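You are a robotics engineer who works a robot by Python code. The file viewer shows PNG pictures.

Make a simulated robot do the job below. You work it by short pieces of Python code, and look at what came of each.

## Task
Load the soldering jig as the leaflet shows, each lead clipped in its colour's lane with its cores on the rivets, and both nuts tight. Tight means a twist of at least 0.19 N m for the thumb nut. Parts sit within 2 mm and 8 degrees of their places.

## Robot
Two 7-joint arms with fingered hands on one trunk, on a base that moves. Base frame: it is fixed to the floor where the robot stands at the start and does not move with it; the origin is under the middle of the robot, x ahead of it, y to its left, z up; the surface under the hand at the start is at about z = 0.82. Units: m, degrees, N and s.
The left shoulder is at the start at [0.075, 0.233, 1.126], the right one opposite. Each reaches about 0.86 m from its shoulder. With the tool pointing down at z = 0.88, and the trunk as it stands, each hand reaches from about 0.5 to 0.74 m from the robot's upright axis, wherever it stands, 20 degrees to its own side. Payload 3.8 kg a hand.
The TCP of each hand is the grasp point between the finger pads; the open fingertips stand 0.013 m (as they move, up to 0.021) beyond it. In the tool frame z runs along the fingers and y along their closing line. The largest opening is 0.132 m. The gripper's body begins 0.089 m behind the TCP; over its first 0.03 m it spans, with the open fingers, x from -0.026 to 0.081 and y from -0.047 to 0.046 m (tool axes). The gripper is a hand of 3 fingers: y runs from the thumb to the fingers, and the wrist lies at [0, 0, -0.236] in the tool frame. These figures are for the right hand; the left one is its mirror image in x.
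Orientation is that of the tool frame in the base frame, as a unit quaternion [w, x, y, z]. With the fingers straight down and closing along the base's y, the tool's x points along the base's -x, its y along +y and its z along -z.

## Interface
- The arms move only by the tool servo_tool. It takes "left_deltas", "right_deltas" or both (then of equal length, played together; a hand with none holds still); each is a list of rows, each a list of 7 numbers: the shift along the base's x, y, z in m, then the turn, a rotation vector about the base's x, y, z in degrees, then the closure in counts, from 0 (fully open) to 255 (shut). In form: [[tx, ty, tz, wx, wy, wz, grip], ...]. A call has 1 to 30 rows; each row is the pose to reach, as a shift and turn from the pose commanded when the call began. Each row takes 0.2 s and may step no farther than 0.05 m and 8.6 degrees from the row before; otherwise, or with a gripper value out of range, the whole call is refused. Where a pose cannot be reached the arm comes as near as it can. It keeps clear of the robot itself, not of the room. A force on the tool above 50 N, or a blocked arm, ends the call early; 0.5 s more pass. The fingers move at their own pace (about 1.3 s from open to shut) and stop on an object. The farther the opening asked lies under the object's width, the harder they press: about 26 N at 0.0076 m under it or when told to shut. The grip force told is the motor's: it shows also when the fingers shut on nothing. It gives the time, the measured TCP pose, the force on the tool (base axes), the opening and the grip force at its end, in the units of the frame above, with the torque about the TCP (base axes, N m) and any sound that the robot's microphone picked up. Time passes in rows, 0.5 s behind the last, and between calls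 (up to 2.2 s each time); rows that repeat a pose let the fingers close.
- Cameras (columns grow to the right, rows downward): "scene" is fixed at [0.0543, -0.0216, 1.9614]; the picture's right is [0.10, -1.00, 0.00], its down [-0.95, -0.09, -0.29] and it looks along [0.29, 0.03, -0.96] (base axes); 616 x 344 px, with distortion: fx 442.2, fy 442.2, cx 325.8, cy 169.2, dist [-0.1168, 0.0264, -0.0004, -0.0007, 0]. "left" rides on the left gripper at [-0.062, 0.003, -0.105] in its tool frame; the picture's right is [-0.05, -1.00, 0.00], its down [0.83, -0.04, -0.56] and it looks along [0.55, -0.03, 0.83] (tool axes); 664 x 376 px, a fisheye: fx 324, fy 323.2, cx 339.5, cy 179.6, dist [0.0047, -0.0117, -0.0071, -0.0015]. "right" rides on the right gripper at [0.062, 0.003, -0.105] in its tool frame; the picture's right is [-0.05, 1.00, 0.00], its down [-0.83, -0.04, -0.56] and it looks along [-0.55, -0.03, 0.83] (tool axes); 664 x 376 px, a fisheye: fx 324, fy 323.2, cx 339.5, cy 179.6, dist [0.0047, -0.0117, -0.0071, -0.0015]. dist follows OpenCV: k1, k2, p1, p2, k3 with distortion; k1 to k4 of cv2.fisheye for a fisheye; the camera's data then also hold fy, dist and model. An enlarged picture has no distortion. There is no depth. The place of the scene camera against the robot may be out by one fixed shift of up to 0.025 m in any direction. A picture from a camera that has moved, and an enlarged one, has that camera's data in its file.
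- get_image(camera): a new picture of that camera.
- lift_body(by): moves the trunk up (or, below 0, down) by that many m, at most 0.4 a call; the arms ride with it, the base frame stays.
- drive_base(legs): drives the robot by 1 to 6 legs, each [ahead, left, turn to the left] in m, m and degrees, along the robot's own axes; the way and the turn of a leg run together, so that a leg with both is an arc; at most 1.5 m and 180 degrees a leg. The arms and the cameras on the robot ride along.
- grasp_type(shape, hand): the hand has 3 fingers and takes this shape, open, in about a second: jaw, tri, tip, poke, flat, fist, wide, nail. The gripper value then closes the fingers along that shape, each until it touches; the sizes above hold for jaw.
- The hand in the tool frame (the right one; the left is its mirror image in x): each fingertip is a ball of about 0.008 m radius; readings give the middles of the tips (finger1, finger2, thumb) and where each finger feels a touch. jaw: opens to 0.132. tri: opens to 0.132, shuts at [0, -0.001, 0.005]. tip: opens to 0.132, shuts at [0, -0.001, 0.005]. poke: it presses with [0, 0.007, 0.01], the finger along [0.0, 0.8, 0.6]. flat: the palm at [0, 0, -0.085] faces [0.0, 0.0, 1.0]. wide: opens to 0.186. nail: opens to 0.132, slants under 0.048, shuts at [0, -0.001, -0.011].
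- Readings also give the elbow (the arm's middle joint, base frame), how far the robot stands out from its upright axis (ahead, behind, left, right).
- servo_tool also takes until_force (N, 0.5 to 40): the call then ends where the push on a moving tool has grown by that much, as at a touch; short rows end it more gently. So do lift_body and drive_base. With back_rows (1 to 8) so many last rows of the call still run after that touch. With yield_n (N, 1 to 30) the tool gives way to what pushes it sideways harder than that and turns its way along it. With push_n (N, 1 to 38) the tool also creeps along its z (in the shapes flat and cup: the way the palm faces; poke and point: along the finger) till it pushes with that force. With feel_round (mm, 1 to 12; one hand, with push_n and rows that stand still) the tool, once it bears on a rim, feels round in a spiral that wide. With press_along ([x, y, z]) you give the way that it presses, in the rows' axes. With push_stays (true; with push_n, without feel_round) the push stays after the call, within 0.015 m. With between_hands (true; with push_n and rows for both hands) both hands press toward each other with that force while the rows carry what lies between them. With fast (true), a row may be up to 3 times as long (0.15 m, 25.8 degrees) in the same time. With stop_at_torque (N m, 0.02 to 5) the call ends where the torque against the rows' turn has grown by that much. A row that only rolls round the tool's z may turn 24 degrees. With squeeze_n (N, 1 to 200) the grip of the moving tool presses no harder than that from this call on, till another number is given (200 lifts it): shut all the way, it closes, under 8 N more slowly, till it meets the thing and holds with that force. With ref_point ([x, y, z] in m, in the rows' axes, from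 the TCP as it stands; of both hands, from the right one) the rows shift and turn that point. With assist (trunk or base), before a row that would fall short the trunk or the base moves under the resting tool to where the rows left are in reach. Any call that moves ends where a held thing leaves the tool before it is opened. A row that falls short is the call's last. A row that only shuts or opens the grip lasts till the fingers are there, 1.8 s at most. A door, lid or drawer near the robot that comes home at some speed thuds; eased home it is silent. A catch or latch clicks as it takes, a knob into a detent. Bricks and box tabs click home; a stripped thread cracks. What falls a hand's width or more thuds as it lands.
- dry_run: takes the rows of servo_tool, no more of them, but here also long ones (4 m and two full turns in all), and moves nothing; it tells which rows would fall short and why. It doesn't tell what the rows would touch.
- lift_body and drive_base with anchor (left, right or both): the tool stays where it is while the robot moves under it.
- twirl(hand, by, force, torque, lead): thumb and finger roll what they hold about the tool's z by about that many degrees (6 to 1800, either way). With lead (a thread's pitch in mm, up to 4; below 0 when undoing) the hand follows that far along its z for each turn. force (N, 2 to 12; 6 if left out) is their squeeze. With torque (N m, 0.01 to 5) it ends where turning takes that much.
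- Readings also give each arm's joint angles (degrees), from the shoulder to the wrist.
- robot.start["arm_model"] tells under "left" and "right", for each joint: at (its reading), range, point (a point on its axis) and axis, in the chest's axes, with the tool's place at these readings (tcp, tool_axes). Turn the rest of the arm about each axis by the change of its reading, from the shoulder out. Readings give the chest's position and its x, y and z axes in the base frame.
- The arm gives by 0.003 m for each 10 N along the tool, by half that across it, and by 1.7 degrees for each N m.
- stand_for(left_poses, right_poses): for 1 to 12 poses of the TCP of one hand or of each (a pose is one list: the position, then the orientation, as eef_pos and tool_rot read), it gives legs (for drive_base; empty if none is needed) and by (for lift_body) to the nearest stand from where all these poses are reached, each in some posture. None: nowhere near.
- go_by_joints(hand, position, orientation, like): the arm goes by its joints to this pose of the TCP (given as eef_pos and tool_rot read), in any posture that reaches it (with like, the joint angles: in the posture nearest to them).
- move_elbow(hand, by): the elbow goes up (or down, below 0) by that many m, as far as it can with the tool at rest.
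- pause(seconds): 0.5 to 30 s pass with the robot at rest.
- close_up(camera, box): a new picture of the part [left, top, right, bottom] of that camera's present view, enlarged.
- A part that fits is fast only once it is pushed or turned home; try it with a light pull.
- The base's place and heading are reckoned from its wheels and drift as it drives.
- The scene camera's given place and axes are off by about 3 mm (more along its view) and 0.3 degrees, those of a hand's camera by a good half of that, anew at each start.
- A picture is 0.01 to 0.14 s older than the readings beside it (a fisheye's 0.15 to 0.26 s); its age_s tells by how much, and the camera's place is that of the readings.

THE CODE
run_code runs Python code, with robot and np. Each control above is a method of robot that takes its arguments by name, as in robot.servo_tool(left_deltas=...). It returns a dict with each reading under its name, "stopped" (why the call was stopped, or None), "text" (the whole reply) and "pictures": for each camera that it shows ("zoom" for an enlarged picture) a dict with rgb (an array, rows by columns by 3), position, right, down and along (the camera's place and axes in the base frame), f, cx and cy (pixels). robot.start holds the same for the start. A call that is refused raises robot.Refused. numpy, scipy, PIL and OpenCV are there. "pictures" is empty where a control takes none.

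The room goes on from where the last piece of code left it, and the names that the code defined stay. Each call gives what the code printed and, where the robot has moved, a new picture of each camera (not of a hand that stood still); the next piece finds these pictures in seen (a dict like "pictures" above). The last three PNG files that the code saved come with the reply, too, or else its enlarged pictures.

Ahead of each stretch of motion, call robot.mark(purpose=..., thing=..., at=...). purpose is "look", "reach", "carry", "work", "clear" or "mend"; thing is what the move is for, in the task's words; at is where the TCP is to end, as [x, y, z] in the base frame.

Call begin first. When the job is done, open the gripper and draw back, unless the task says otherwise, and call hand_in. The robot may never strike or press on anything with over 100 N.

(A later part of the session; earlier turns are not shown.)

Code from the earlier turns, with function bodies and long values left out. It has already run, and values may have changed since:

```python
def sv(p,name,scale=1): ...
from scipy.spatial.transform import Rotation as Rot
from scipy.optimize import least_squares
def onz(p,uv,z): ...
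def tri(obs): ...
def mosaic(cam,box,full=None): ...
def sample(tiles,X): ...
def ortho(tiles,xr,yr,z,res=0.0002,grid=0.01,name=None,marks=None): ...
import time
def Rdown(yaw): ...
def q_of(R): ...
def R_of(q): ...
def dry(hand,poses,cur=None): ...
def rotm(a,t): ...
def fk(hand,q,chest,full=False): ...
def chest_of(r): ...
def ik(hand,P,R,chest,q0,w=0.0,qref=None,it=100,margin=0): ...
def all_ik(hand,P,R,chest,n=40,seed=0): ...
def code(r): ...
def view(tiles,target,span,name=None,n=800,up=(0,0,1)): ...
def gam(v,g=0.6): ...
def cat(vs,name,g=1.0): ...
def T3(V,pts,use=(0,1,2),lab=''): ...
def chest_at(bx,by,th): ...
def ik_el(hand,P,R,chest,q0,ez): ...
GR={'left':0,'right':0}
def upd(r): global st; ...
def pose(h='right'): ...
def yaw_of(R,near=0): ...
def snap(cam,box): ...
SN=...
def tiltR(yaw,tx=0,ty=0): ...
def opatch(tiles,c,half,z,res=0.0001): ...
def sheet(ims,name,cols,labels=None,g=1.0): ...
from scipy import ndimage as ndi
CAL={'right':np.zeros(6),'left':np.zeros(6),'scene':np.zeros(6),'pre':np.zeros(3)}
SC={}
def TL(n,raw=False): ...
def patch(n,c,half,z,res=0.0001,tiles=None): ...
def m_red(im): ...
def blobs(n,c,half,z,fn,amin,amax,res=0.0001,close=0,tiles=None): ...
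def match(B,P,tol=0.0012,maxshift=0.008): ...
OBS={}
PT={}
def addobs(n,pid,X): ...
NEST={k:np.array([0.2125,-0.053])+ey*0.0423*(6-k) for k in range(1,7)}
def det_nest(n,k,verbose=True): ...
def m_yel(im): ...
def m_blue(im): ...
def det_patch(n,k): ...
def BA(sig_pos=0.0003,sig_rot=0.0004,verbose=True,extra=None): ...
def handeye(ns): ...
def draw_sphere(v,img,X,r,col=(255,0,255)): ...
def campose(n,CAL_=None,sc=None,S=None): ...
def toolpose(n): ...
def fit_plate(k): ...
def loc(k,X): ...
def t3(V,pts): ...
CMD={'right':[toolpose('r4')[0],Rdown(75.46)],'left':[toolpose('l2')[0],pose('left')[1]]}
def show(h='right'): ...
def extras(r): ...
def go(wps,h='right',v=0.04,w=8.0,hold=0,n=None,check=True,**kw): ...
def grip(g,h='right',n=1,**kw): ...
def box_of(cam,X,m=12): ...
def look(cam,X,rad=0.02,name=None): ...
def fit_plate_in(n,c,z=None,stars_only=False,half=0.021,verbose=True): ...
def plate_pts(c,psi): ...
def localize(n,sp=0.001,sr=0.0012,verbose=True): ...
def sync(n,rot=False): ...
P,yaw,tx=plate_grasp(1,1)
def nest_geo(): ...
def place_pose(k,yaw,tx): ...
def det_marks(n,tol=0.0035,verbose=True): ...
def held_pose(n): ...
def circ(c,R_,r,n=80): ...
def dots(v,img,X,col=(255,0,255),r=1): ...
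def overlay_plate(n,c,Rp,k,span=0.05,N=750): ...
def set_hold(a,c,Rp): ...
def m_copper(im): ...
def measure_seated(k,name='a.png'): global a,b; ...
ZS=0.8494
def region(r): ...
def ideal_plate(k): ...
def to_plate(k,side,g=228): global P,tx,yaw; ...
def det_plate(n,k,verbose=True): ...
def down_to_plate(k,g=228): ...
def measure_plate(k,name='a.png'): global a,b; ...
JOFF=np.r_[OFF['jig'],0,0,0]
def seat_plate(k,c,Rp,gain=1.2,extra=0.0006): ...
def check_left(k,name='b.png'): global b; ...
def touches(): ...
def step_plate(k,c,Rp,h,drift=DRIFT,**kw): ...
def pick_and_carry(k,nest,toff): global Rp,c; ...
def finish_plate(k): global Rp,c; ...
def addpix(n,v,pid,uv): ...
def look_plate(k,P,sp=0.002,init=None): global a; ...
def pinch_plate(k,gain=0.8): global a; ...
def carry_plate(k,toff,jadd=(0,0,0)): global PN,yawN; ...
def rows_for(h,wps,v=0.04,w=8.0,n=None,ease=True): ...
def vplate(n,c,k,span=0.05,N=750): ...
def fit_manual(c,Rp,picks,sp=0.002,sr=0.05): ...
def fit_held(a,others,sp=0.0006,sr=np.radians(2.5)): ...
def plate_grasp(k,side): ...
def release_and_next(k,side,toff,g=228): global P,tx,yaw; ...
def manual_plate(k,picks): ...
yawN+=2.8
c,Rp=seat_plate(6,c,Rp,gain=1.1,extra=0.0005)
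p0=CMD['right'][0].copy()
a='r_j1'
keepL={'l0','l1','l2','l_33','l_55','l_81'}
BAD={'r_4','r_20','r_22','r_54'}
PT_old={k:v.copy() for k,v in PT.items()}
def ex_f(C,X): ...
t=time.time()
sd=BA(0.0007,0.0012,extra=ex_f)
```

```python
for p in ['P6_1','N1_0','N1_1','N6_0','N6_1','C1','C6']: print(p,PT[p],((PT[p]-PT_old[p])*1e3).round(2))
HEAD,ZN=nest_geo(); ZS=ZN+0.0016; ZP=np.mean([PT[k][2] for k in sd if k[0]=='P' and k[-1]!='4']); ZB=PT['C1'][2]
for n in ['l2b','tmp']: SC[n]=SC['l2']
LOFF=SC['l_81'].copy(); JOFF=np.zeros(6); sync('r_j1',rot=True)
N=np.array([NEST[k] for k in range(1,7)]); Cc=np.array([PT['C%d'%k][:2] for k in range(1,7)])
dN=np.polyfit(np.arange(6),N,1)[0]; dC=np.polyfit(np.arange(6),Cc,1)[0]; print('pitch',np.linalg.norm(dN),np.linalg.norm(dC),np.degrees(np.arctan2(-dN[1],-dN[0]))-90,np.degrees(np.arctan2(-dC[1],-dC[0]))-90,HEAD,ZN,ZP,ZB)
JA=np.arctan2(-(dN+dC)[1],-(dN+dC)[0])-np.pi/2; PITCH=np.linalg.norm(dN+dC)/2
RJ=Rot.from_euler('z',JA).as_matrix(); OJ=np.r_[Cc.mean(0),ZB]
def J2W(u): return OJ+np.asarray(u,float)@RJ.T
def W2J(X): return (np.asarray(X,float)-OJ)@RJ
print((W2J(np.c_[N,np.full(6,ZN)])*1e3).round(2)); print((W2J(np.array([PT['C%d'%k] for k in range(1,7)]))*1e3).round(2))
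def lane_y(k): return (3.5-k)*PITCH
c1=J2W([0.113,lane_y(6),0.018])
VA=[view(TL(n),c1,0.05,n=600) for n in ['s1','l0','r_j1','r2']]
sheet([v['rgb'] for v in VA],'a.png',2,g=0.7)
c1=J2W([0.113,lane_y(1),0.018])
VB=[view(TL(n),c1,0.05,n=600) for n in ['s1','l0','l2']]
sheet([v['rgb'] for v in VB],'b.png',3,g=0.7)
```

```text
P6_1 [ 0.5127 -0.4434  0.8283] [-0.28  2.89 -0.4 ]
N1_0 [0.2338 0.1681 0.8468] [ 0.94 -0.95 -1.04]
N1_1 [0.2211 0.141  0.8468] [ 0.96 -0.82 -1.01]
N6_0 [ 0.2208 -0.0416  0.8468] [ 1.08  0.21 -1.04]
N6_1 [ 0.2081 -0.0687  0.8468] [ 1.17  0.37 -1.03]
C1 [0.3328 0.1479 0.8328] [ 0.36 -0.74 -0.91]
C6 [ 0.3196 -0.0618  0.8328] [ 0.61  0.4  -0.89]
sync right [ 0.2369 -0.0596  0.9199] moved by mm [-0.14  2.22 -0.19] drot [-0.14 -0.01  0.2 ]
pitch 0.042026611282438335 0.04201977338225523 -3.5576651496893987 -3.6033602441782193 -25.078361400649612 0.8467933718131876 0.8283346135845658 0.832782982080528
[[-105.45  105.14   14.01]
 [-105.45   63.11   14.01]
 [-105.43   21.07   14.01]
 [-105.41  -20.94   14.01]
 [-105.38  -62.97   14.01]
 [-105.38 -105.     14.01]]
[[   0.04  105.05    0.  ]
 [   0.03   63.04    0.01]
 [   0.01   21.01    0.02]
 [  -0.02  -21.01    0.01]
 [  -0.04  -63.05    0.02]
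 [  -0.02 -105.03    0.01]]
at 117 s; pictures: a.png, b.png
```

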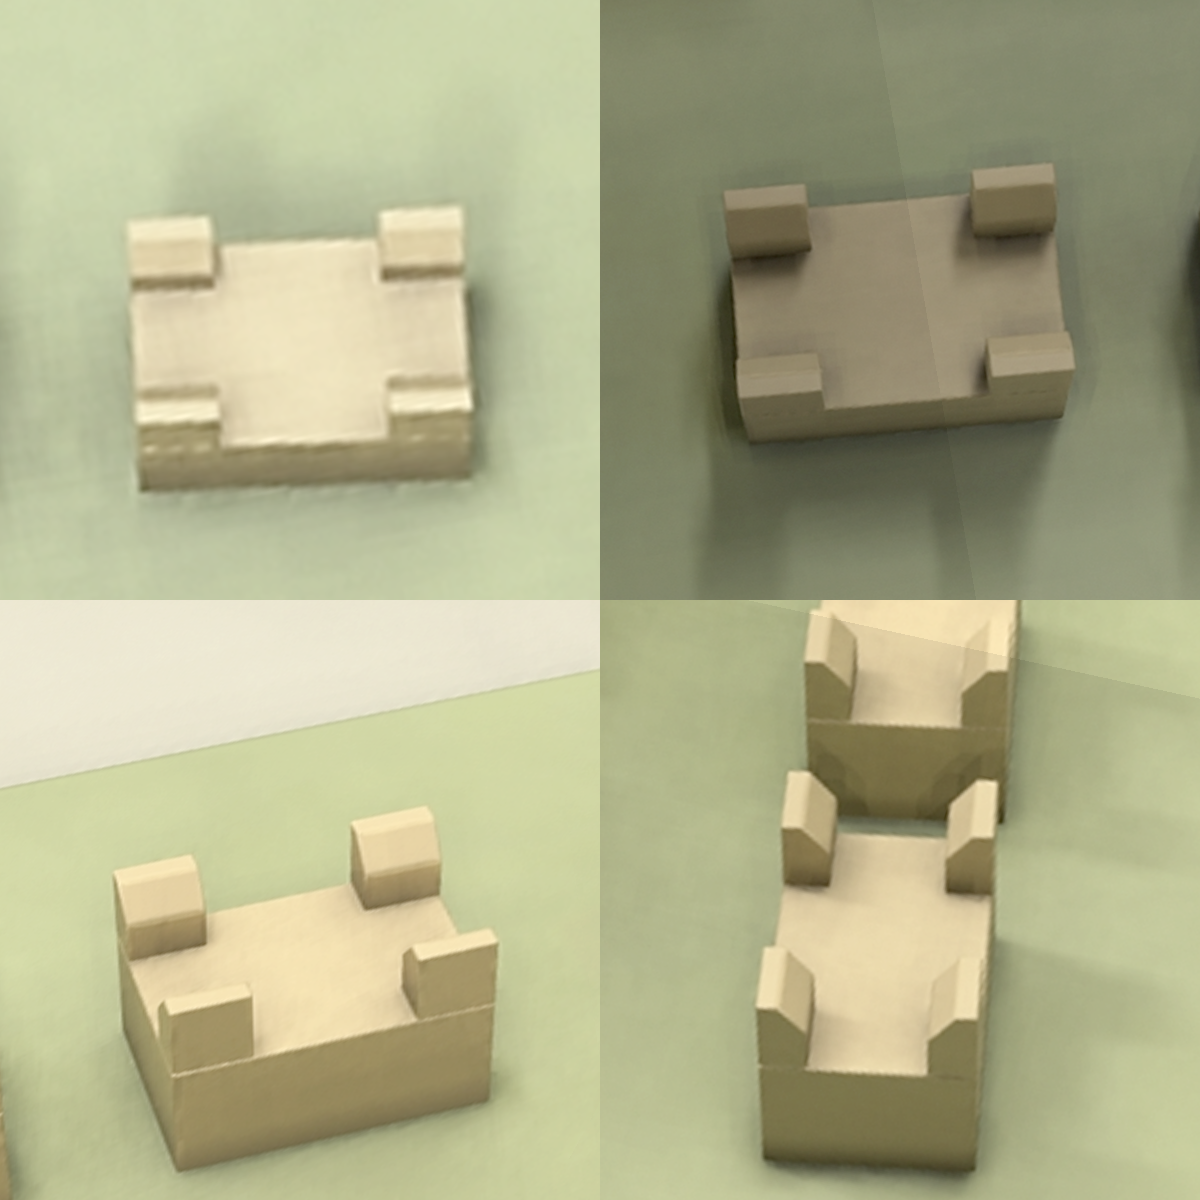

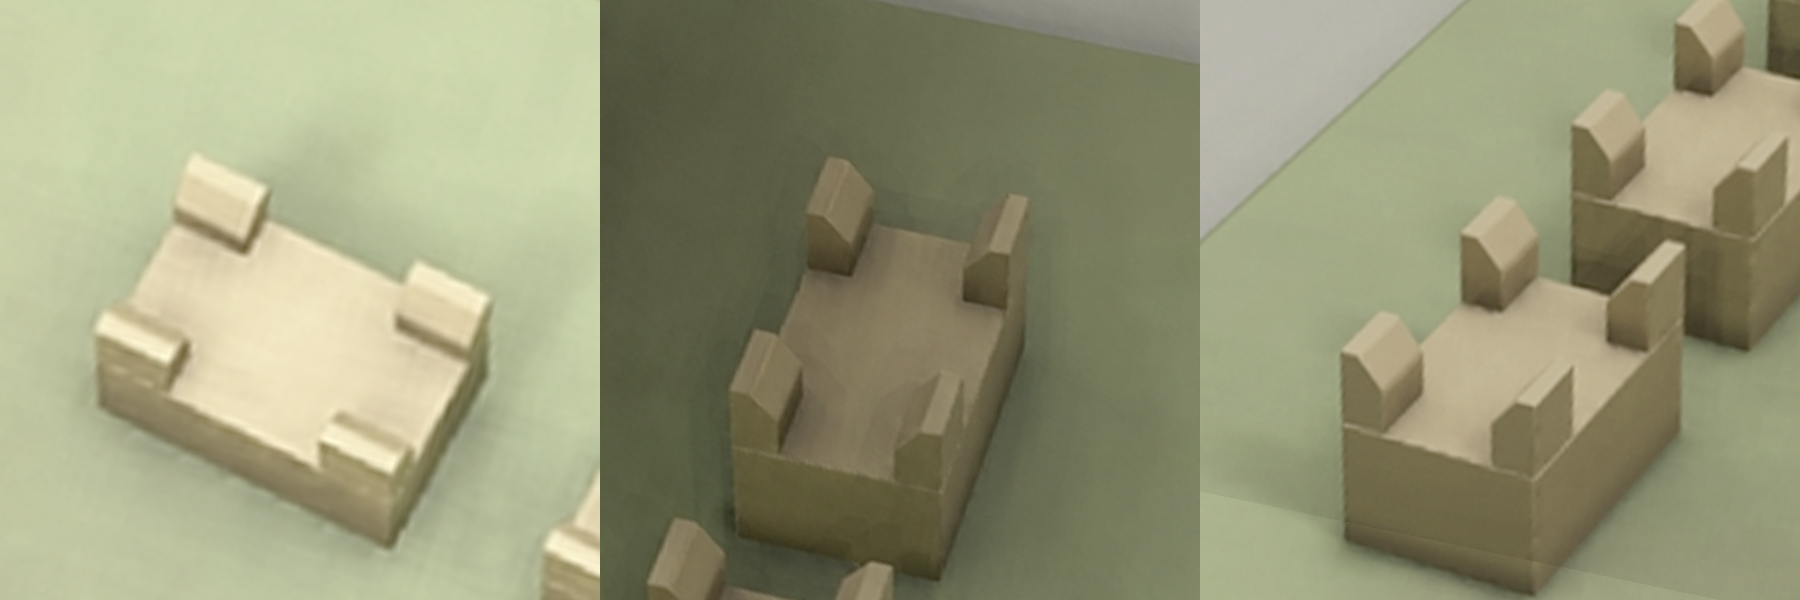

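```python
def tj(V,pts,lab,k=6):
    X,res=t3(V,pts); u=W2J(X)-[0,lane_y(k),0]; print(lab,(u*1e3).round(2),(res*1e3).round(2)); return u
tj(VA,[(470,474),None,(490,500),(163,559)],'base -x-y')
tj(VA,[None,None,(495,406),(160,466)],'floor -x-y')
tj(VA,[None,None,(441,295),(328,474)],'+x post inner foot -y')
tj(VA,[None,None,(497,333),(157,409)],'-x post top outer')
tj(VA,[(463,207),(138,390),(430,208),(378,421)],'+x post top outer -y')
zf=0.0105
for uv in [(208,469),(328,474),(160,466),(377,477),(229,285),(346,292)]: print((W2J(onz(VA[3],[uv],ZB+zf)[0])-[0,lane_y(6),0])*1e3)
for uv in [(206,345),(366,308),(172,472),(495,406)]: print((W2J(onz(VA[2],[uv],ZB+zf)[0])-[0,lane_y(6),0])*1e3)
c1=J2W([0.058,lane_y(6)-0.018,0.022])
VA=[view(TL(n),c1,0.075,n=600) for n in ['s1','l0','r_j1','r2']]
sheet([v['rgb'] for v in VA],'a.png',2,g=0.7)
c1=J2W([-0.05,lane_y(6),0.018])
VB=[view(TL(n),c1,0.045,n=600) for n in ['s1','l0','r_j1','l1']]
sheet([v['rgb'] for v in VB],'b.png',2,g=0.7)
```

```text
base -x-y [102.66 -13.91   0.11] [0.24 0.16 0.12]
floor -x-y [102.51 -13.75  11.48] [0.07 0.07]
+x post inner foot -y [116.39 -13.84  11.81] [0.03 0.03]
-x post top outer [102.81 -14.04  19.07] [0.38 0.38]
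+x post top outer -y [120.14 -13.96  18.74] [0.15 0.4  0.11 0.31]
[106.4196 -12.8206  10.5   ]
[116.3314 -12.6148  10.5   ]
[102.437  -12.7915  10.5   ]
[120.3789 -12.6376  10.5   ]
[106.2244   8.7617  10.5   ]
[116.3432   8.6871  10.5   ]
[117.6633   6.9336  10.5   ]
[118.0488  -7.5993  10.5   ]
[103.9349  13.7395  10.5   ]
[103.3552 -14.1617  10.5   ]
at 117 s; pictures: a.png, b.png
```

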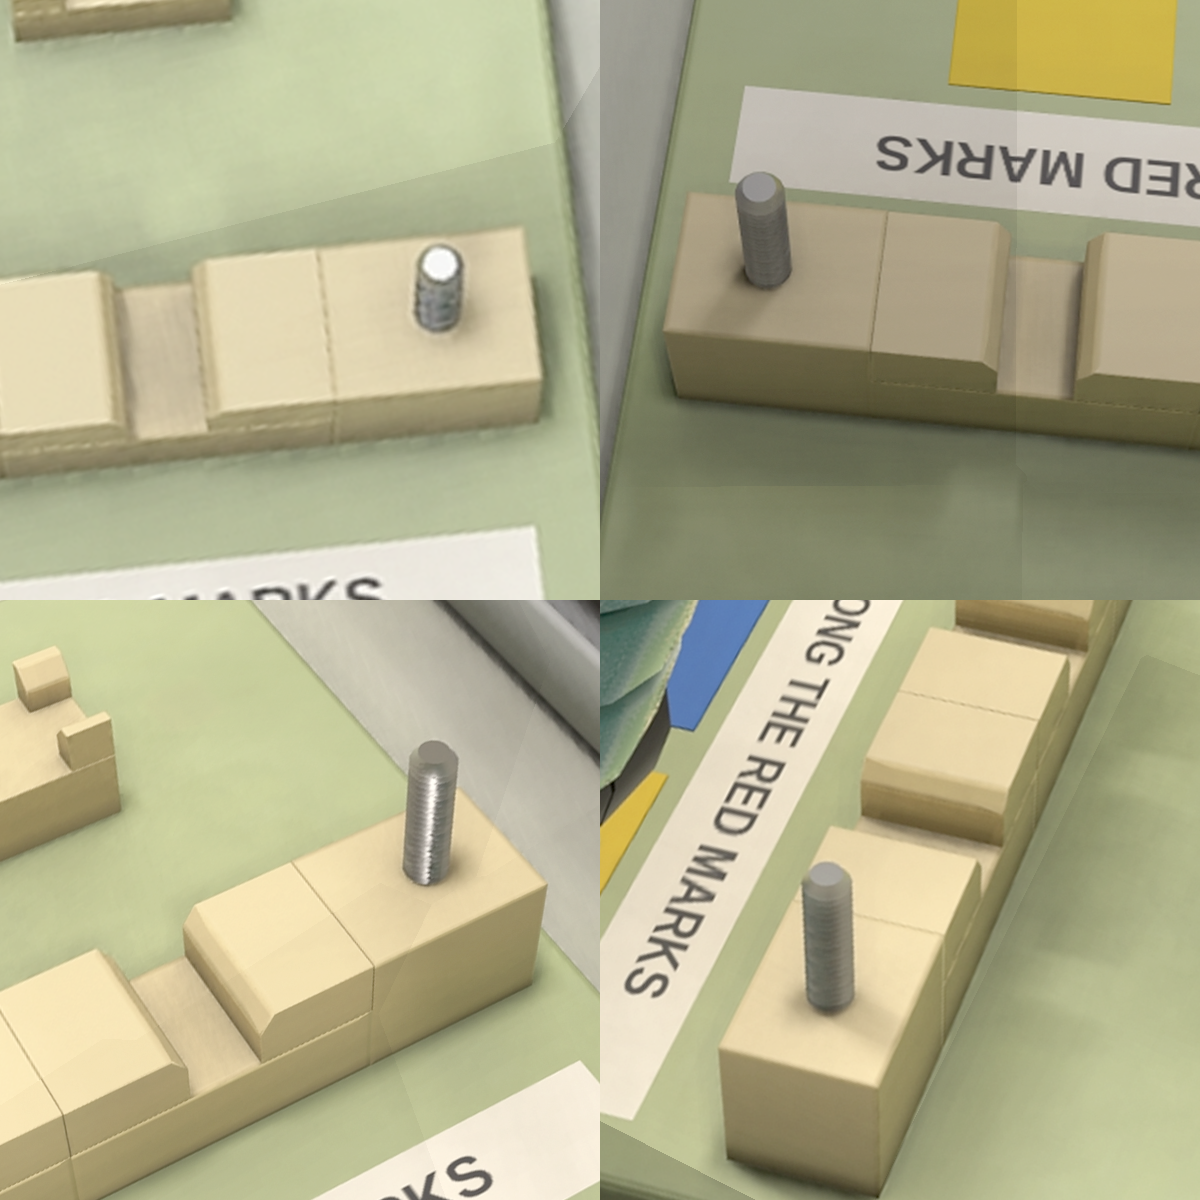

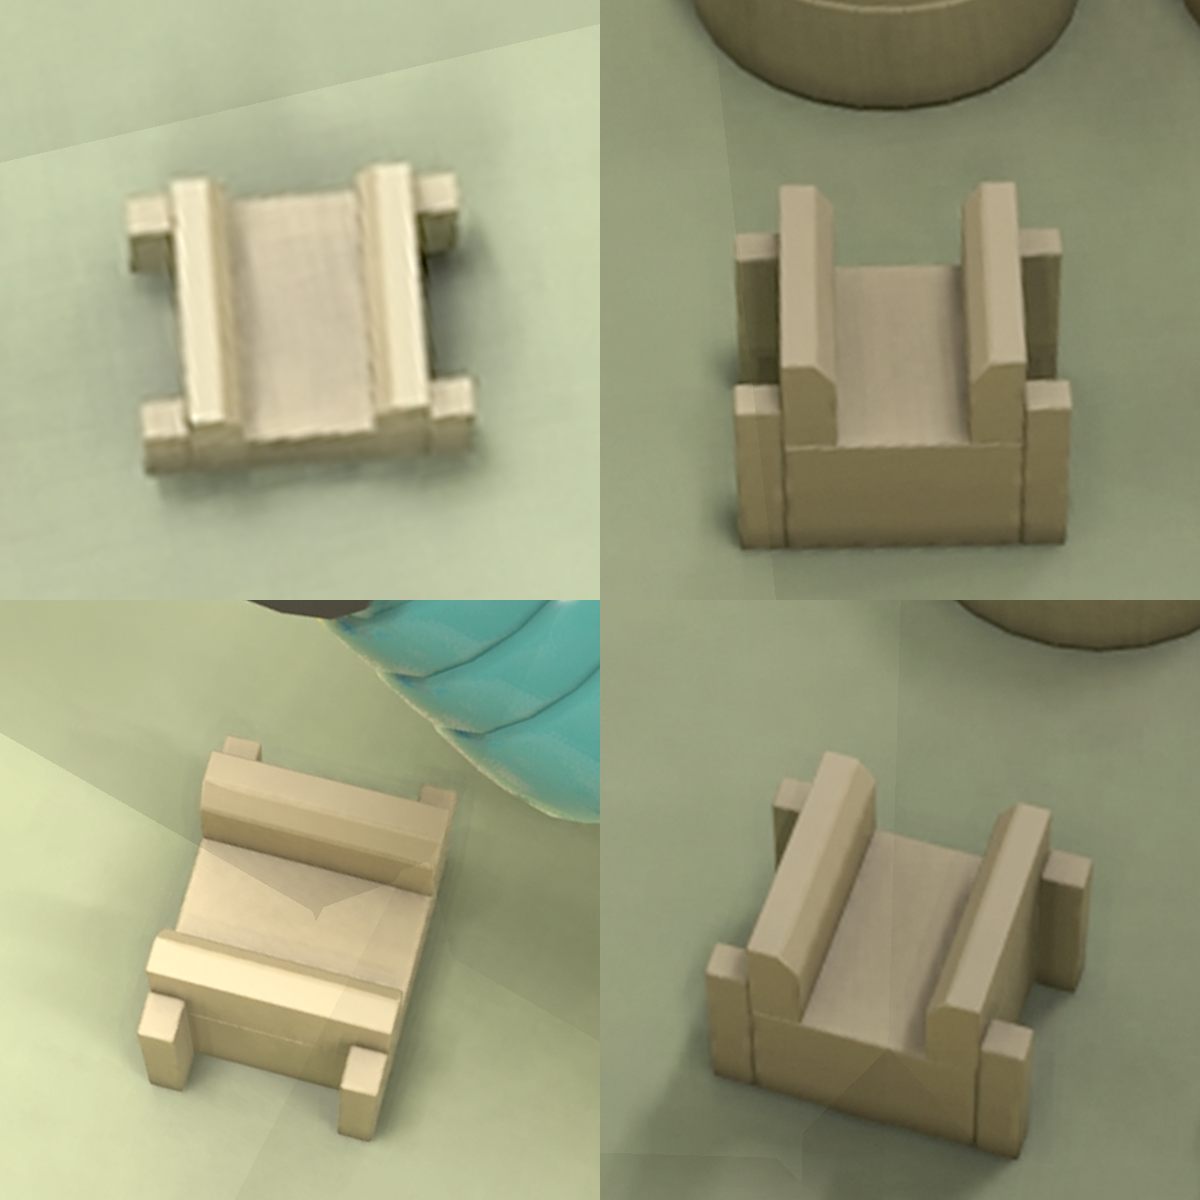

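```python
tj(VA,[(440,263),(159,188),(433,152),(227,277)],'stud top')
tj(VA,[(541,379),(89,194),(546,286),(120,447)],'ridge top -x end')
tj(VA,[(523,228),(64,331),(463,194),(279,485)],'ridge top +x end')
tj(VA,[(206,430),None,(261,461),None],'groove floor -x -y')
tj(VA,[(135,440),None,(191,497),None],'groove floor -x +y')
tj(VA,[None,(475,398),None,(402,244)],'groove floor +x +y')
print('saddle')
tj(VB,[(372,428),(235,268),(431,295),(276,231)],'floor -x -y')
tj(VB,[(361,191),(237,446),(202,239),(201,419)],'floor +x -y')
tj(VB,[(232,199),(372,443),None,(327,457)],'floor +x +y')
tj(VB,[(409,164),(181,366),(212,152),(147,347)],'wall top outer +x -y')
tj(VB,[(172,181),(425,363),(147,370),(377,413)],'wall top outer +x +y')
tj(VB,[(191,421),(415,183),(391,434),(450,211)],'wall top outer -x +y')
tj(VB,[(128,199),(471,408),(139,435),(426,461)],'post top outer +x +y')
tj(VB,[(129,233),(470,381),(178,443),(432,430)],'post top inner +x +y')
tj(VB,[(141,403),(461,253),(339,488),(486,287)],'post top inner -x +y')
tj(VB,[(145,473),None,(372,541),None],'post foot -x +y')
```

```text
stud top [ 55.05 -35.05  41.54] [0.07 0.19 0.32 0.35]
ridge top -x end [ 45.01 -46.79  20.45] [0.15 0.07 0.09 0.03]
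ridge top +x end [ 64.64 -46.83  20.31] [0.17 0.08 0.54 0.49]
groove floor -x -y [45.05 -4.8  12.47] [0.01 0.01]
groove floor -x +y [45.3   4.46 11.19] [0.36 0.36]
groove floor +x +y [64.68  5.18 12.31] [0.03 0.03]
saddle
floor -x -y [-59.12  -4.83  11.92] [0.07 0.06 0.19 0.1 ]
floor +x -y [-40.92  -4.99  11.98] [0.37 0.15 0.26 0.25]
floor +x +y [-40.82   4.89  12.09] [0.49 0.31 0.2 ]
wall top outer +x -y [-40.88  -8.84  20.86] [0.1  0.04 0.19 0.09]
wall top outer +x +y [-40.84   8.93  20.73] [0.1  0.04 0.13 0.08]
wall top outer -x +y [-59.24   8.96  20.83] [0.16 0.04 0.15 0.03]
post top outer +x +y [-40.96  12.51  15.51] [0.29 0.06 0.14 0.18]
post top inner +x +y [-43.7   12.43  15.49] [0.25 0.13 0.3  0.11]
post top inner -x +y [-56.56  12.6   15.85] [0.16 0.1  0.15 0.15]
post foot -x +y [-59.34  12.55   1.04] [0.11 0.11]
at 117 s; pictures: none, as the robot has not moved
```

```python
def m_green(im):
    R,G,B=im[...,0],im[...,1],im[...,2]; return (G-R>0.3*G)&(G>B)&(G>45)
LCOL={1:m_red,2:m_blue,3:m_yel,4:m_yel,5:m_blue,6:m_red}   # tray order, far to near
TA=np.radians(86.5); ta=np.array([np.cos(TA),np.sin(TA),0]); tb=np.array([-np.sin(TA),np.cos(TA),0])
LEAD={j:{'o':np.array([0.472,-0.369,0.8393])+tb*0.0355*(j-1),'R':Rot.from_euler('z',TA).as_matrix()} for j in range(1,7)}
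LM={'band':np.zeros(3),'green':np.array([-0.0815,0.0003,0]),'red':np.array([-0.083,0.0045,0])}
def det_lead(n,j,o,R_,keys=('band','green','red'),tol=0.005,verbose=False):
    out={}; tl=TL(n)
    for kx in keys:
        X=o+R_@LM[kx]; fn={'band':LCOL[j],'green':m_green,'red':m_red}[kx]
        B,_=blobs(n,X[:2],0.021,X[2],fn,*({'band':(170,420)}.get(kx,(30,110))),res=0.00012,close=2,tiles=tl)
        if len(B):
            d=np.linalg.norm(B[:,:2]-X[:2],axis=1); i=d.argmin()
            if d[i]<tol: out[kx]=(np.r_[B[i,:2],X[2]],B[i,2])
    if verbose: print(n,j,{k:(v[0][:2].round(4),round(v[1])) for k,v in out.items()})
    return out
def tri_rays(L):
    A=np.zeros((3,3)); b_=np.zeros(3)
    for p,X in L:
        v=(X-p)/np.linalg.norm(X-p); M=np.eye(3)-np.outer(v,v); A+=M; b_+=M@p
    Y=np.linalg.solve(A,b_); return Y,[np.linalg.norm(np.cross((X-p)/np.linalg.norm(X-p),Y-p)) for p,X in L]
TR={}
for j in range(1,7):
    D={n:det_lead(n,j,LEAD[j]['o'],LEAD[j]['R']) for n in ['s0','r0','l0']}
    for kx in LM:
        L=[(campose(n)[0],D[n][kx][0]) for n in D if kx in D[n]]
        if len(L)>1:
            Y,res=tri_rays(L); TR[j,kx]=Y; print(j,kx,Y,(np.array(res)*1e3).round(2),[round(D[n][kx][1]) for n in D if kx in D[n]])
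```

```text
1 band [ 0.4714 -0.3687  0.8412] [0.17 0.95 1.07] [243, 284, 235]
1 green [ 0.4667 -0.45    0.8403] [0.13 0.49 0.44] [65, 69, 49]
1 red [ 0.4626 -0.4506  0.8407] [0.48 0.64 0.59] [82, 95, 62]
2 band [ 0.4375 -0.3666  0.8413] [0.19 1.01 1.17] [241, 268, 227]
2 green [ 0.4329 -0.4479  0.8404] [0.27 0.58 0.54] [65, 66, 52]
2 red [ 0.4287 -0.4486  0.8405] [0.35 0.62 0.62] [84, 92, 60]
3 band [ 0.4037 -0.3647  0.8411] [0.27 1.04 1.3 ] [232, 257, 226]
3 green [ 0.3989 -0.4459  0.8403] [0.02 0.63 0.61] [64, 65, 55]
3 red [ 0.3948 -0.4464  0.8406] [0.27 0.68 0.76] [80, 87, 60]
4 band [ 0.3693 -0.3621  0.841 ] [0.41 0.41] [229, 245]
4 green [ 0.365  -0.4437  0.8403] [0.04 0.75 0.71] [62, 63, 57]
at 117 s; pictures: none, as the robot has not moved
```

```python
for j in range(1,7): LEAD[j]['o']=np.array([0.4714,-0.3687,0.8393])+tb*0.0339*(j-1)
LM={'band':np.zeros(3),'green':np.array([-0.0815,0.0,0]),'red':np.array([-0.082,0.0041,0])}; LR={'band':0.0046,'green':0.0011,'red':0.0011}
def lead_pred(o,R_,kx,cam,LM_=None):
    X=o+R_@(LM_ or LM)[kx]; ax=R_[:,0]; n=cam-X; n=n-ax*(n@ax); n/=np.linalg.norm(n); return X+n*LR[kx]*np.pi/4
LO=[]
for j in range(1,7):
    for n in ['s0','r0','l0','r1']:
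        D=det_lead(n,j,LEAD[j]['o'],LEAD[j]['R'],tol=0.006); p=campose(n)[0]
        for kx,(X,ar) in D.items():
            if kx=='band' or ar>(47 if kx=='green' else 57): LO.append((j,n,kx,p,(X-p)/np.linalg.norm(X-p)))
print(len(LO),[(j,n,k) for j,n,k,_,_ in LO if j>4])
def f(x):
    M={'band':np.zeros(3),'green':np.r_[x[0],0,x[1]],'red':x[2:5]}; out=[]
    for j,n,kx,p,v in LO:
        y=x[6+3*(j-1):9+3*(j-1)]; R_=Rot.from_euler('z',y[2]).as_matrix(); out.append(np.cross(lead_pred(np.r_[y[:2],x[5]],R_,kx,p,M)-p,v)/0.0002)
    return np.concatenate(out)
x0=np.r_[-0.0815,0,-0.082,0.004,0,0.8393,np.concatenate([np.r_[LEAD[j]['o'][:2],TA] for j in range(1,7)])]
s=least_squares(f,x0,x_scale=1e-3,loss='soft_l1'); x=s.x; print(x[:6],np.sqrt((s.fun**2).mean())*0.2)
LM={'band':np.zeros(3),'green':np.r_[x[0],0,x[1]],'red':x[2:5].copy()}
for j in range(1,7):
    y=x[6+3*(j-1):9+3*(j-1)]; LEAD[j]={'o':np.r_[y[:2],x[5]],'R':Rot.from_euler('z',y[2]).as_matrix()}; print(j,LEAD[j]['o'],np.degrees(y[2]))
def l2w(j,u): return LEAD[j]['o']+np.asarray(u,float)@LEAD[j]['R'].T
def w2l(j,X): return (np.asarray(X)-LEAD[j]['o'])@LEAD[j]['R']
c1=l2w(1,[0.112,0,0]); VB=[view(TL(n),c1,0.04,n=600) for n in ['r1','r2','l0','r0']]
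sheet([v['rgb'] for v in VB],'a.png',2,g=0.45)
c1=l2w(1,[-0.085,0,0]); VA=[view(TL(n),c1,0.05,n=600) for n in ['s0','r0','l0']]
sheet([v['rgb'] for v in VA],'b.png',3,g=0.7)
```

```text
50 [(5, 's0', 'band'), (5, 'r0', 'band'), (5, 'r0', 'green'), (5, 'r0', 'red'), (5, 'l0', 'band'), (5, 'l0', 'green'), (5, 'l0', 'red'), (6, 's0', 'band'), (6, 'r0', 'band'), (6, 'r0', 'green'), (6, 'r0', 'red'), (6, 'l0', 'band'), (6, 'l0', 'green'), (6, 'l0', 'red')]
[-0.0818  0.0007 -0.0826  0.004   0.0011  0.8393] 0.368361509871282
1 [ 0.4721 -0.3682  0.8393] 86.35898438435903
2 [ 0.438  -0.3661  0.8393] 86.44942042003102
3 [ 0.404  -0.3641  0.8393] 86.49712259459004
4 [ 0.37   -0.3619  0.8393] 86.59323508250486
5 [ 0.336  -0.3598  0.8393] 86.57408999623338
6 [ 0.3022 -0.3552  0.8393] 86.61647631506321
at 117 s; pictures: a.png, b.png
```

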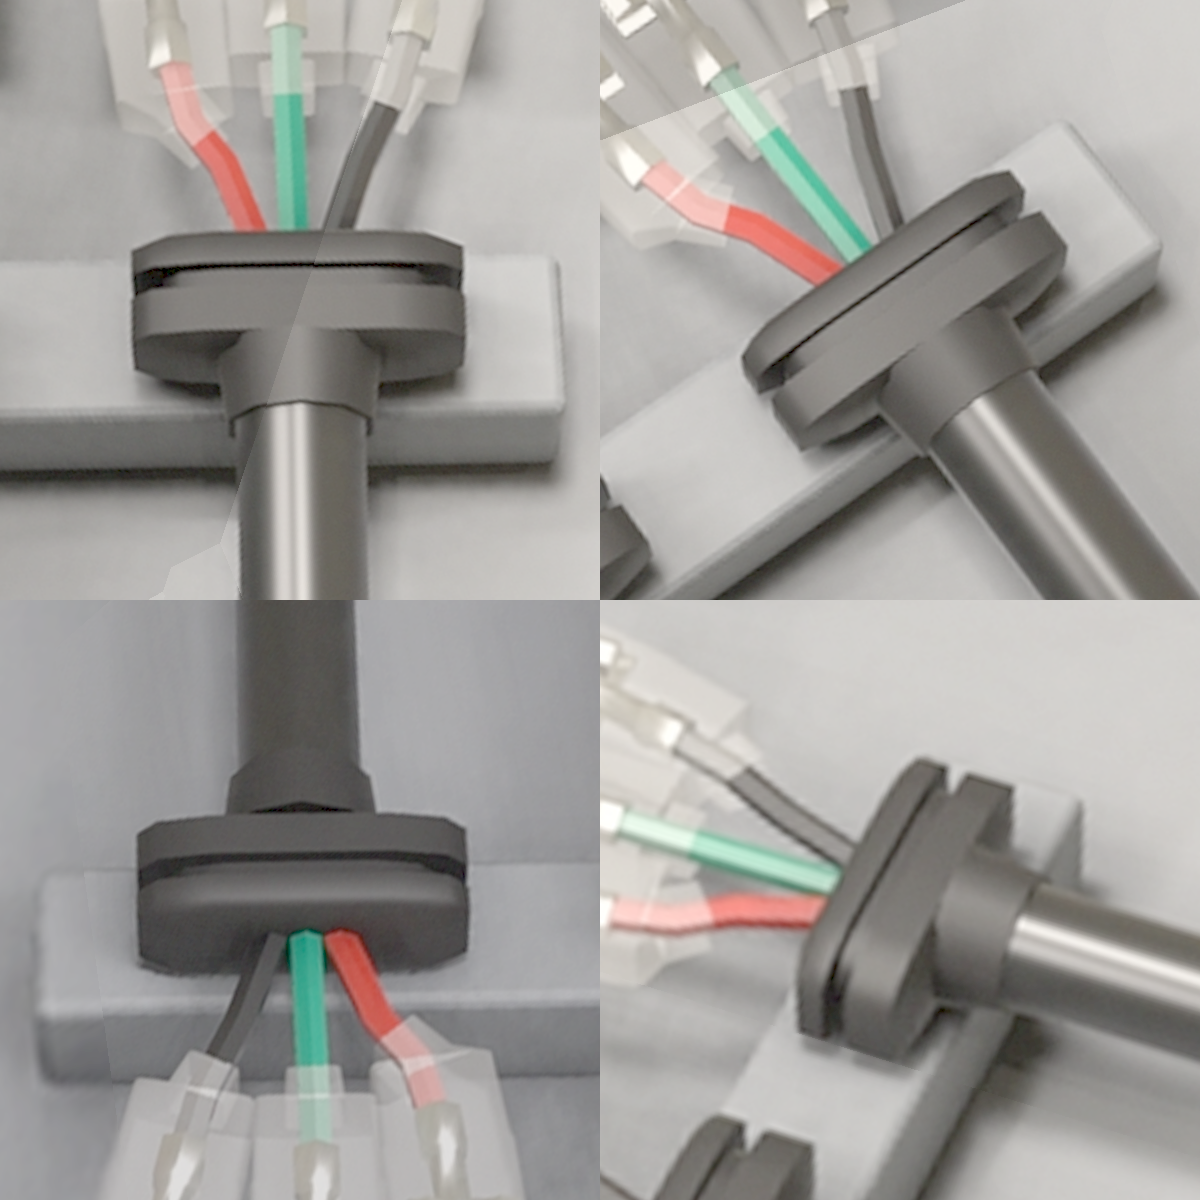

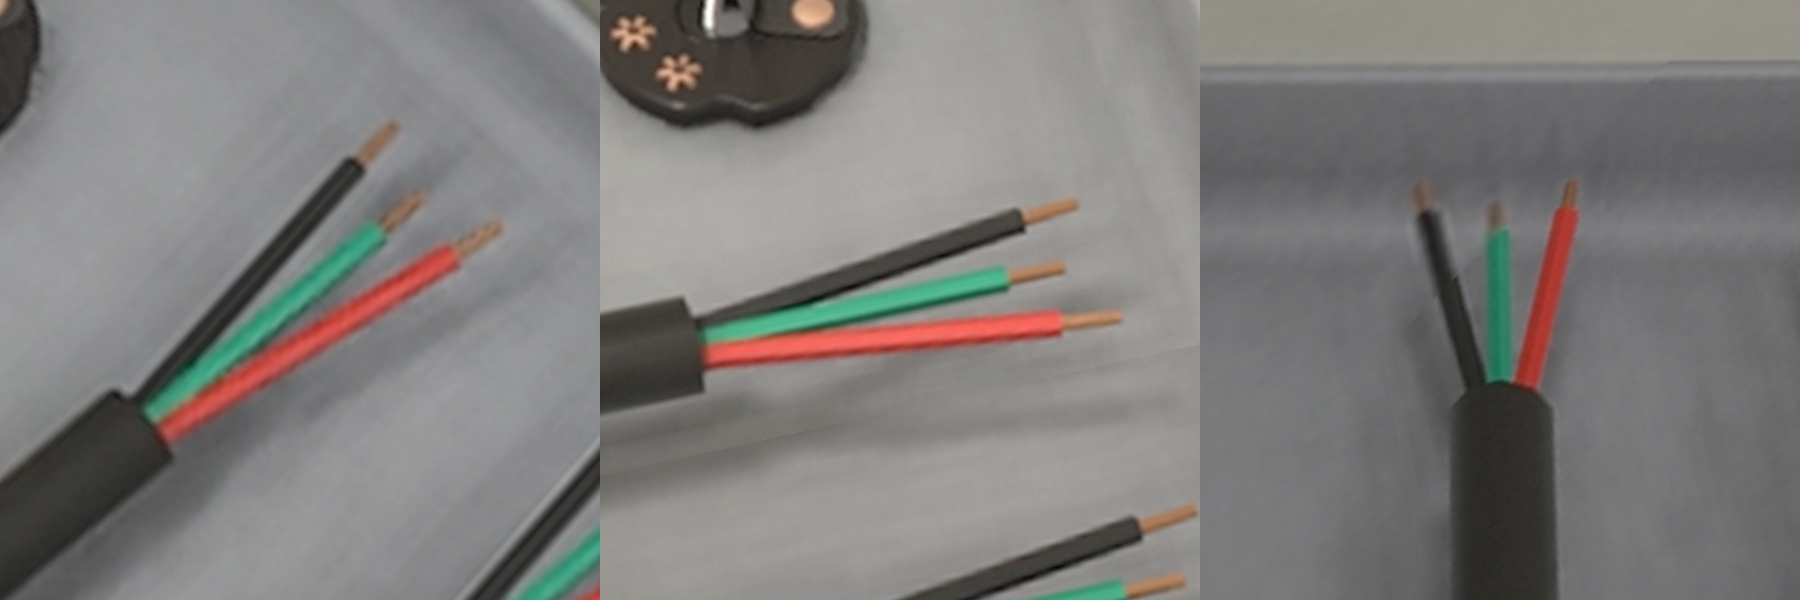

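```python
def tl_(V,pts,lab,j=1):
    X,res=t3(V,pts); u=w2l(j,X); print(lab,(u*1e3).round(2),(res*1e3).round(2)); return u
tl_(VB,[(300,331),None,(302,213),None],'grommet top, cable side')
tl_(VB,[(300,297),None,(302,250),None],'groove near')
tl_(VB,[(300,265),None,(302,266),None],'groove far')
tl_(VB,[(300,231),None,(302,295),None],'grommet top, outer side')
tl_(VB,[(302,403),None,(300,147),None],'collar top end')
for lab,pts in {'black tip':[(395,122),(477,203),(222,183)],'green tip':[(420,197),(464,268),(296,203)],'red tip':[(499,226),(521,317),(372,181)],'green ins end':[(381,229),(408,279),(297,232)],'red ins end':[(456,255),(461,323),(366,211)],'black ins end':[(356,163),(423,219),(229,212)],'jacket end':[(147,424),(96,345),None]}.items(): LM[lab]=tl_(VA,pts,lab)
for uv in [(300,231),(300,331),(133,280),(465,280)]: print((w2l(1,onz(VB[0],[uv],0.8393+0.005)[0])*1e3).round(2))
```

```text
grommet top, cable side [107.96   0.14   4.23] [0.11 0.11]
groove near [110.6    0.09   3.7 ] [0.1 0.1]
groove far [112.53   0.06   4.55] [0.1 0.1]
grommet top, outer side [114.93   0.01   4.64] [0.09 0.09]
collar top end [102.75   0.1    4.62] [0.11 0.11]
black tip [-102.24   -6.52    0.33] [0.29 0.32 0.16]
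green tip [-99.15  -0.07   0.13] [0.28 0.35 0.27]
red tip [-102.1     6.51    0.39] [0.33 0.38 0.31]
green ins end [-94.43  -0.01   0.29] [0.15 0.36 0.25]
red ins end [-97.31   5.97   0.48] [0.04 0.32 0.31]
black ins end [-97.23  -5.85   0.53] [0.3  0.34 0.22]
jacket end [-67.68   0.01  -0.26] [0.19 0.19]
[114.75  -0.08   5.05]
[107.62   0.04   5.05]
[111.41  10.91   5.05]
[111.06 -10.82   5.05]
at 117 s; pictures: none, as the robot has not moved
```

```python
LEAD[6]['o']=LEAD[5]['o']*2-LEAD[4]['o']
for j in LEAD: LEAD[j]['R']=Rot.from_euler('z',86.45,degrees=True).as_matrix()
GP=np.array([-0.0003,0.0,0.0048]); GX=0.018; GL=224
def lead_grasp(j):
    X=l2w(j,[GX,0,0]); R_=LEAD[j]['R']; yaw=np.degrees(np.arctan2(R_[1,0],R_[0,0]))+180
    return X-Rdown(yaw).apply(GP),yaw
def prof_edges(tl,X,ax,half=0.0085,res=0.00006):
    cam=tl[0]['position']; e=np.cross(ax,X-cam); e/=np.linalg.norm(e); s=np.arange(-half,half,res)
    I=np.mean([sample(tl,X+ax*o_+np.outer(s,e)) for o_ in (-0.0006,0,0.0006)],0); g=I.mean(1)
    if (g==0).any(): return None
    sat=(I.max(1)-I.min(1))/(I.max(1)+1); teal=(I[:,1]-I[:,0])/(I[:,1]+1)>0.2
    gr=ndi.gaussian_filter1d(np.log(g+12),2.0,order=1); W=int(0.0086/res); best=None
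    for w_ in range(W-11,W+12):
        sc=np.minimum(-gr[:-w_],gr[w_:]); i=sc.argmax()
        if best is None or sc[i]>best[0]: best=(sc[i],i,w_)
    sc,i,w_=best
    i0=max(i-5,0); i=i0+np.argmin(gr[i0:i+6]); k0=max(best[1]+w_-5,0); k=k0+np.argmax(gr[k0:k0+11])
    if sc<0.03 or teal[max(i-8,0):k+8].any(): return None
    return X+e*(s[i]+s[k])/2,s[k]-s[i],e
def band_edges(tl,o,R_,fn):
    cam=tl[0]['position']; ax=R_[:,0]; out=[]
    for sgn in (-1,1):
        X=o+ax*sgn*0.0121; n=cam-X; n-=ax*(n@ax); n/=np.linalg.norm(n); e=np.cross(ax,n); s=np.arange(-0.006,0.006,0.00005); f=[]
        for l_ in (-0.0008,0,0.0008): f.append(fn(sample(tl,X+n*0.0045+e*l_+np.outer(s*sgn,ax))[None])[0])
        m=np.mean(f,0)
        if m[:25].mean()>0.9 and m[-25:].mean()<0.1:
            I=sample(tl,X+n*0.0045+np.outer(s*sgn,ax)); k=int(m.sum()); q=I[min(k+8,len(s)-1):k+25]
            if ((q[:,1]-q[:,0])/(q[:,1]+1)>0.2).mean()<0.3: out.append((sgn,X+n*0.0045+ax*sgn*(s[0]+m.sum()*0.00005),n))
    return out
def fit_lead(ns,j,o,R_,sp=(0.002,0.002,0.001),sr=(0.005,0.01),verbose=True):
    for it in range(2):
        E=[];Bd=[];Cr=[]
        for n in ns:
            tl=TL(n); cam=tl[0]['position']
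            for x_ in np.r_[np.arange(-0.064,-0.014,0.006),np.arange(0.016,0.101,0.006)]:
                r_=prof_edges(tl,o+R_[:,0]*x_,R_[:,0])
                if r_ is not None and abs(r_[1]-0.0086)<0.0006: E.append((n,x_,r_[0],r_[2],r_[1],cam))
            for sgn,X,nn in band_edges(tl,o,R_,LCOL[j]): Bd.append((n,sgn,X,nn,cam))
            if n[0]=='r':
                for kx,(X,ar) in det_lead(n,j,o,R_,keys=('green','red'),tol=0.004).items():
                    if ar>(47 if kx=='green' else 57): Cr.append((n,kx,X,cam))
        def pose_(x): return o+R_@x[:3],R_@Rot.from_rotvec([0,x[3],x[4]]).as_matrix()
        def f(x):
            o2,R2=pose_(x); out=[]
            for n,x_,X,e,w_,cam in E: out.append([(o2+R2[:,0]*x_-X)@e/0.0002])
            for n,sgn,X,nn,cam in Bd:
                v=(X-cam)/np.linalg.norm(X-cam); m=np.cross(v,np.cross(R2[:,0],nn)); m/=np.linalg.norm(m); out.append([(o2+R2[:,0]*sgn*0.0121+nn*0.0045-X)@m/0.0002])
            for n,kx,X,cam in Cr: out.append(np.cross(lead_pred(o2,R2,kx,cam)-cam,(X-cam)/np.linalg.norm(X-cam))/0.0004)
            out.append((R_.T@(o2-o0))/np.array(sp)); out.append((Rot.from_matrix(R0.T@R2).as_rotvec()[1:])/np.array(sr)); return np.concatenate(out)
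        if it==0: o0,R0=o.copy(),R_.copy()
        s=least_squares(f,np.zeros(5),x_scale=1e-3,loss='soft_l1'); o,R_=pose_(s.x)
    if verbose:
        cov=np.sqrt(np.diag(np.linalg.inv(s.jac.T@s.jac)))
        print('lead fit: edges',{n:(sum(e[0]==n for e in E),round(float(np.mean([e[4] for e in E if e[0]==n] or [0]))*1e3,2)) for n in ns},'band',[(b_[0],b_[1]) for b_ in Bd],'cores',[c_[1] for c_ in Cr],'rms %.2f'%np.sqrt((s.fun**2).mean()))
        print('  shift(lead axes) mm',(R0.T@(o-o0)*1e3).round(2),'sd',(cov[:3]*1e3).round(2),'o',o,'yaw %.2f'%np.degrees(np.arctan2(R_[1,0],R_[0,0])),'pitch(up at grommet) %.2f'%np.degrees(np.arcsin(R_[2,0])))
    return o,R_
def draw_lead(v,img,o,R_):
    cam=v['position']; ax=R_[:,0]
    for x_ in np.arange(-0.066,0.104,0.004):
        X=o+ax*x_; e=np.cross(ax,X-cam); e/=np.linalg.norm(e); dots(v,img,np.array([X+e*0.0043,X-e*0.0043]),(255,0,255))
    for sgn in (-1,1): dots(v,img,circ(o+ax*sgn*0.0121,R_[:,[1,2,0]],0.0045,16),(0,255,255))
    dots(v,img,o+np.array([LM[k] for k in ['black tip','green tip','red tip']])@R_.T,(0,255,255),2)
    dots(v,img,o+np.array([[x_,y_,z_] for x_ in (0.1078,0.1149) for y_ in (-0.0109,0.0109) for z_ in (-0.003,0.003)])@R_.T,(255,255,0),2)
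def look_lead(cam,o,R_):
    xs=np.array([-0.1,-0.05,0,0.05,0.08] if cam=='right' else [-0.1,0,0.115]); return look(cam,o+np.outer(xs,R_[:,0]),0.013)
P,yaw=lead_grasp(1); print(P,yaw)
robot.mark(purpose='reach',thing='red lead',at=list(map(float,P)))
go([(np.r_[P[:2]-[0.04,-0.045],0.91],yaw-2,GL),(P+[0,0,0.025],yaw,GL)],v=0.04,hold=4)
a=look_lead('right',LEAD[1]['o'],LEAD[1]['R']); sync(a)
o,R_=fit_lead([a],1,LEAD[1]['o'],LEAD[1]['R'],sp=(0.002,0.002,0.0004),sr=(0.002,0.01))
v=view(TL(a),l2w(1,[0.0,0,0]),0.2,n=1100); img=gam(v,0.7).copy(); draw_lead(v,img,o,R_); sv(img,'a.png')
```

```text
[ 0.4732 -0.35    0.8441] 266.45
right t=119.6 read [ 0.4715 -0.3494  0.8684] read-cmd mm [-1.7  0.6 -0.7] drot [0.01 0.16 0.1 ] F [-0.1, -0.4, 0.8] M [0.03, 0.03, -0.04] w 0.0161 gf 0.1 q [85.4, 88.5, -67.2, 95.3, -83.9, 81.0, -139.5] el [0.215, -0.5036, 1.1501] | stopped: None
   right_mean force : [0.12, -0.1, -0.05]
   right joints allow a turn about the tool's z of : [310.0, -30.0]
sync right [ 0.4718 -0.3498  0.869 ] moved by mm [-1.39  0.13 -0.02] drot [-0.03  0.13  0.03]
lead fit: edges {'r_82': (18, 8.36)} band [('r_82', -1), ('r_82', 1)] cores ['green', 'red'] rms 0.78
  shift(lead axes) mm [-0.78 -0.04  0.5 ] sd [0.5  0.05 0.67] o [ 0.4721 -0.369   0.8398] yaw 86.53 pitch(up at grommet) -0.07
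at 120 s; pictures: scene, right, a.png
```

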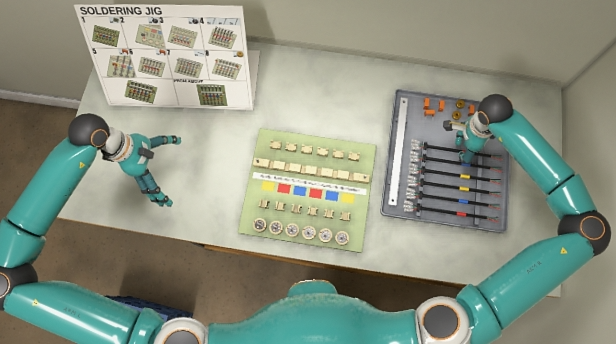

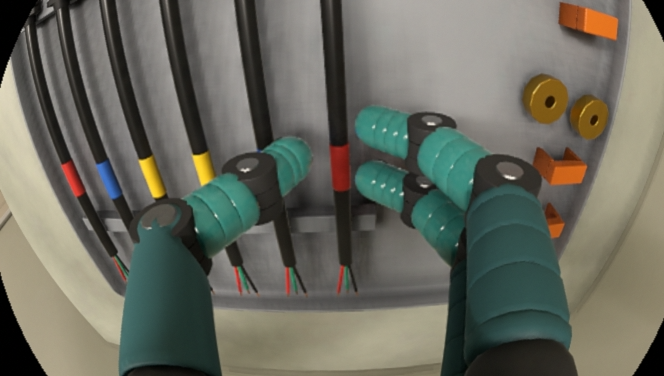

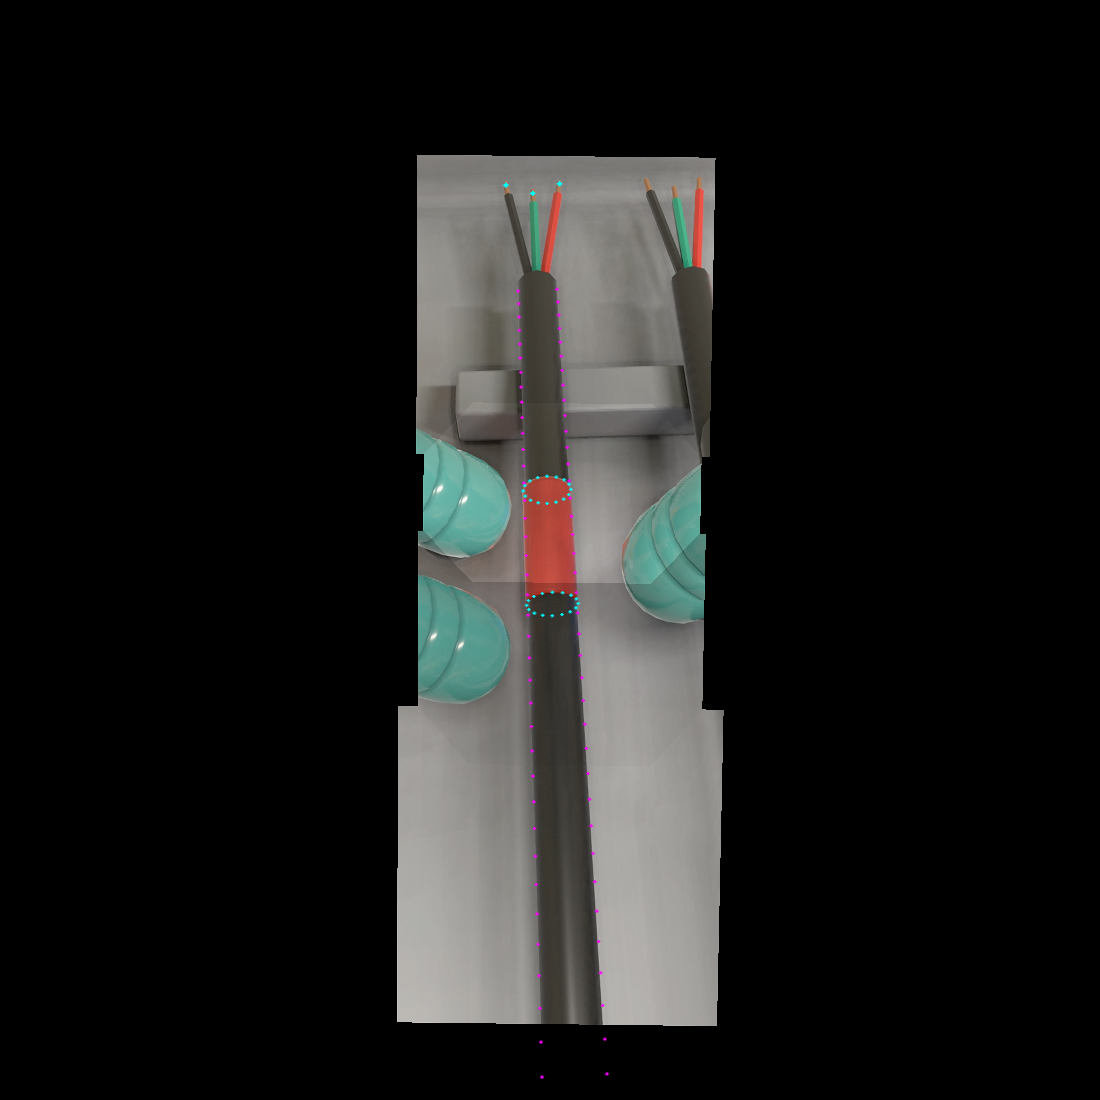

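```python
CMD['right'][0]=CMD['right'][0]+np.array([0.0005,0,0])
go([(P+[0,0,0.015],yaw,GL),(P,yaw,GL)],v=0.009,hold=3)
a=look_lead('right',LEAD[1]['o'],LEAD[1]['R']); sync(a)
o,R_=fit_lead([a],1,LEAD[1]['o'],LEAD[1]['R'],sp=(0.002,0.002,0.0004),sr=(0.002,0.01))
p,Rt=toolpose(a); print('lead grasp point in tool',(Rt.T@(o+R_[:,0]*GX-p)*1e3).round(2))
v=view(TL(a),l2w(1,[0.015,0,0]),0.08,n=800); img=gam(v,0.7).copy(); draw_lead(v,img,o,R_); sv(img,'a.png')
```

```text
right t=121.1 read [ 0.4729 -0.3488  0.843 ] read-cmd mm [-0.3  1.2 -1.1] drot [0.01 0.16 0.1 ] F [0.7, -0.3, -0.9] M [0.0, -0.02, 0.04] w 0.0161 gf 0.0 q [83.1, 87.2, -67.9, 94.6, -85.4, 78.3, -139.6] el [0.2206, -0.5013, 1.1371] | stopped: None
   right_mean force : [0.42, -0.14, 0.15]
   right joints allow a turn about the tool's z of : [310.0, -30.0]
sync right [ 0.4727 -0.3499  0.8432] moved by mm [-0.5   0.1  -0.83] drot [0.02 0.14 0.06]
lead fit: edges {'r_83': (12, 8.32)} band [('r_83', -1), ('r_83', 1)] cores ['red'] rms 0.71
  shift(lead axes) mm [0.33 0.44 0.14] sd [0.36 0.06 0.4 ] o [ 0.4716 -0.3679  0.8394] yaw 86.50 pitch(up at grommet) -0.03
lead grasp point in tool [-0.05  0.05  3.84]
at 121 s; pictures: scene, right, a.png
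```

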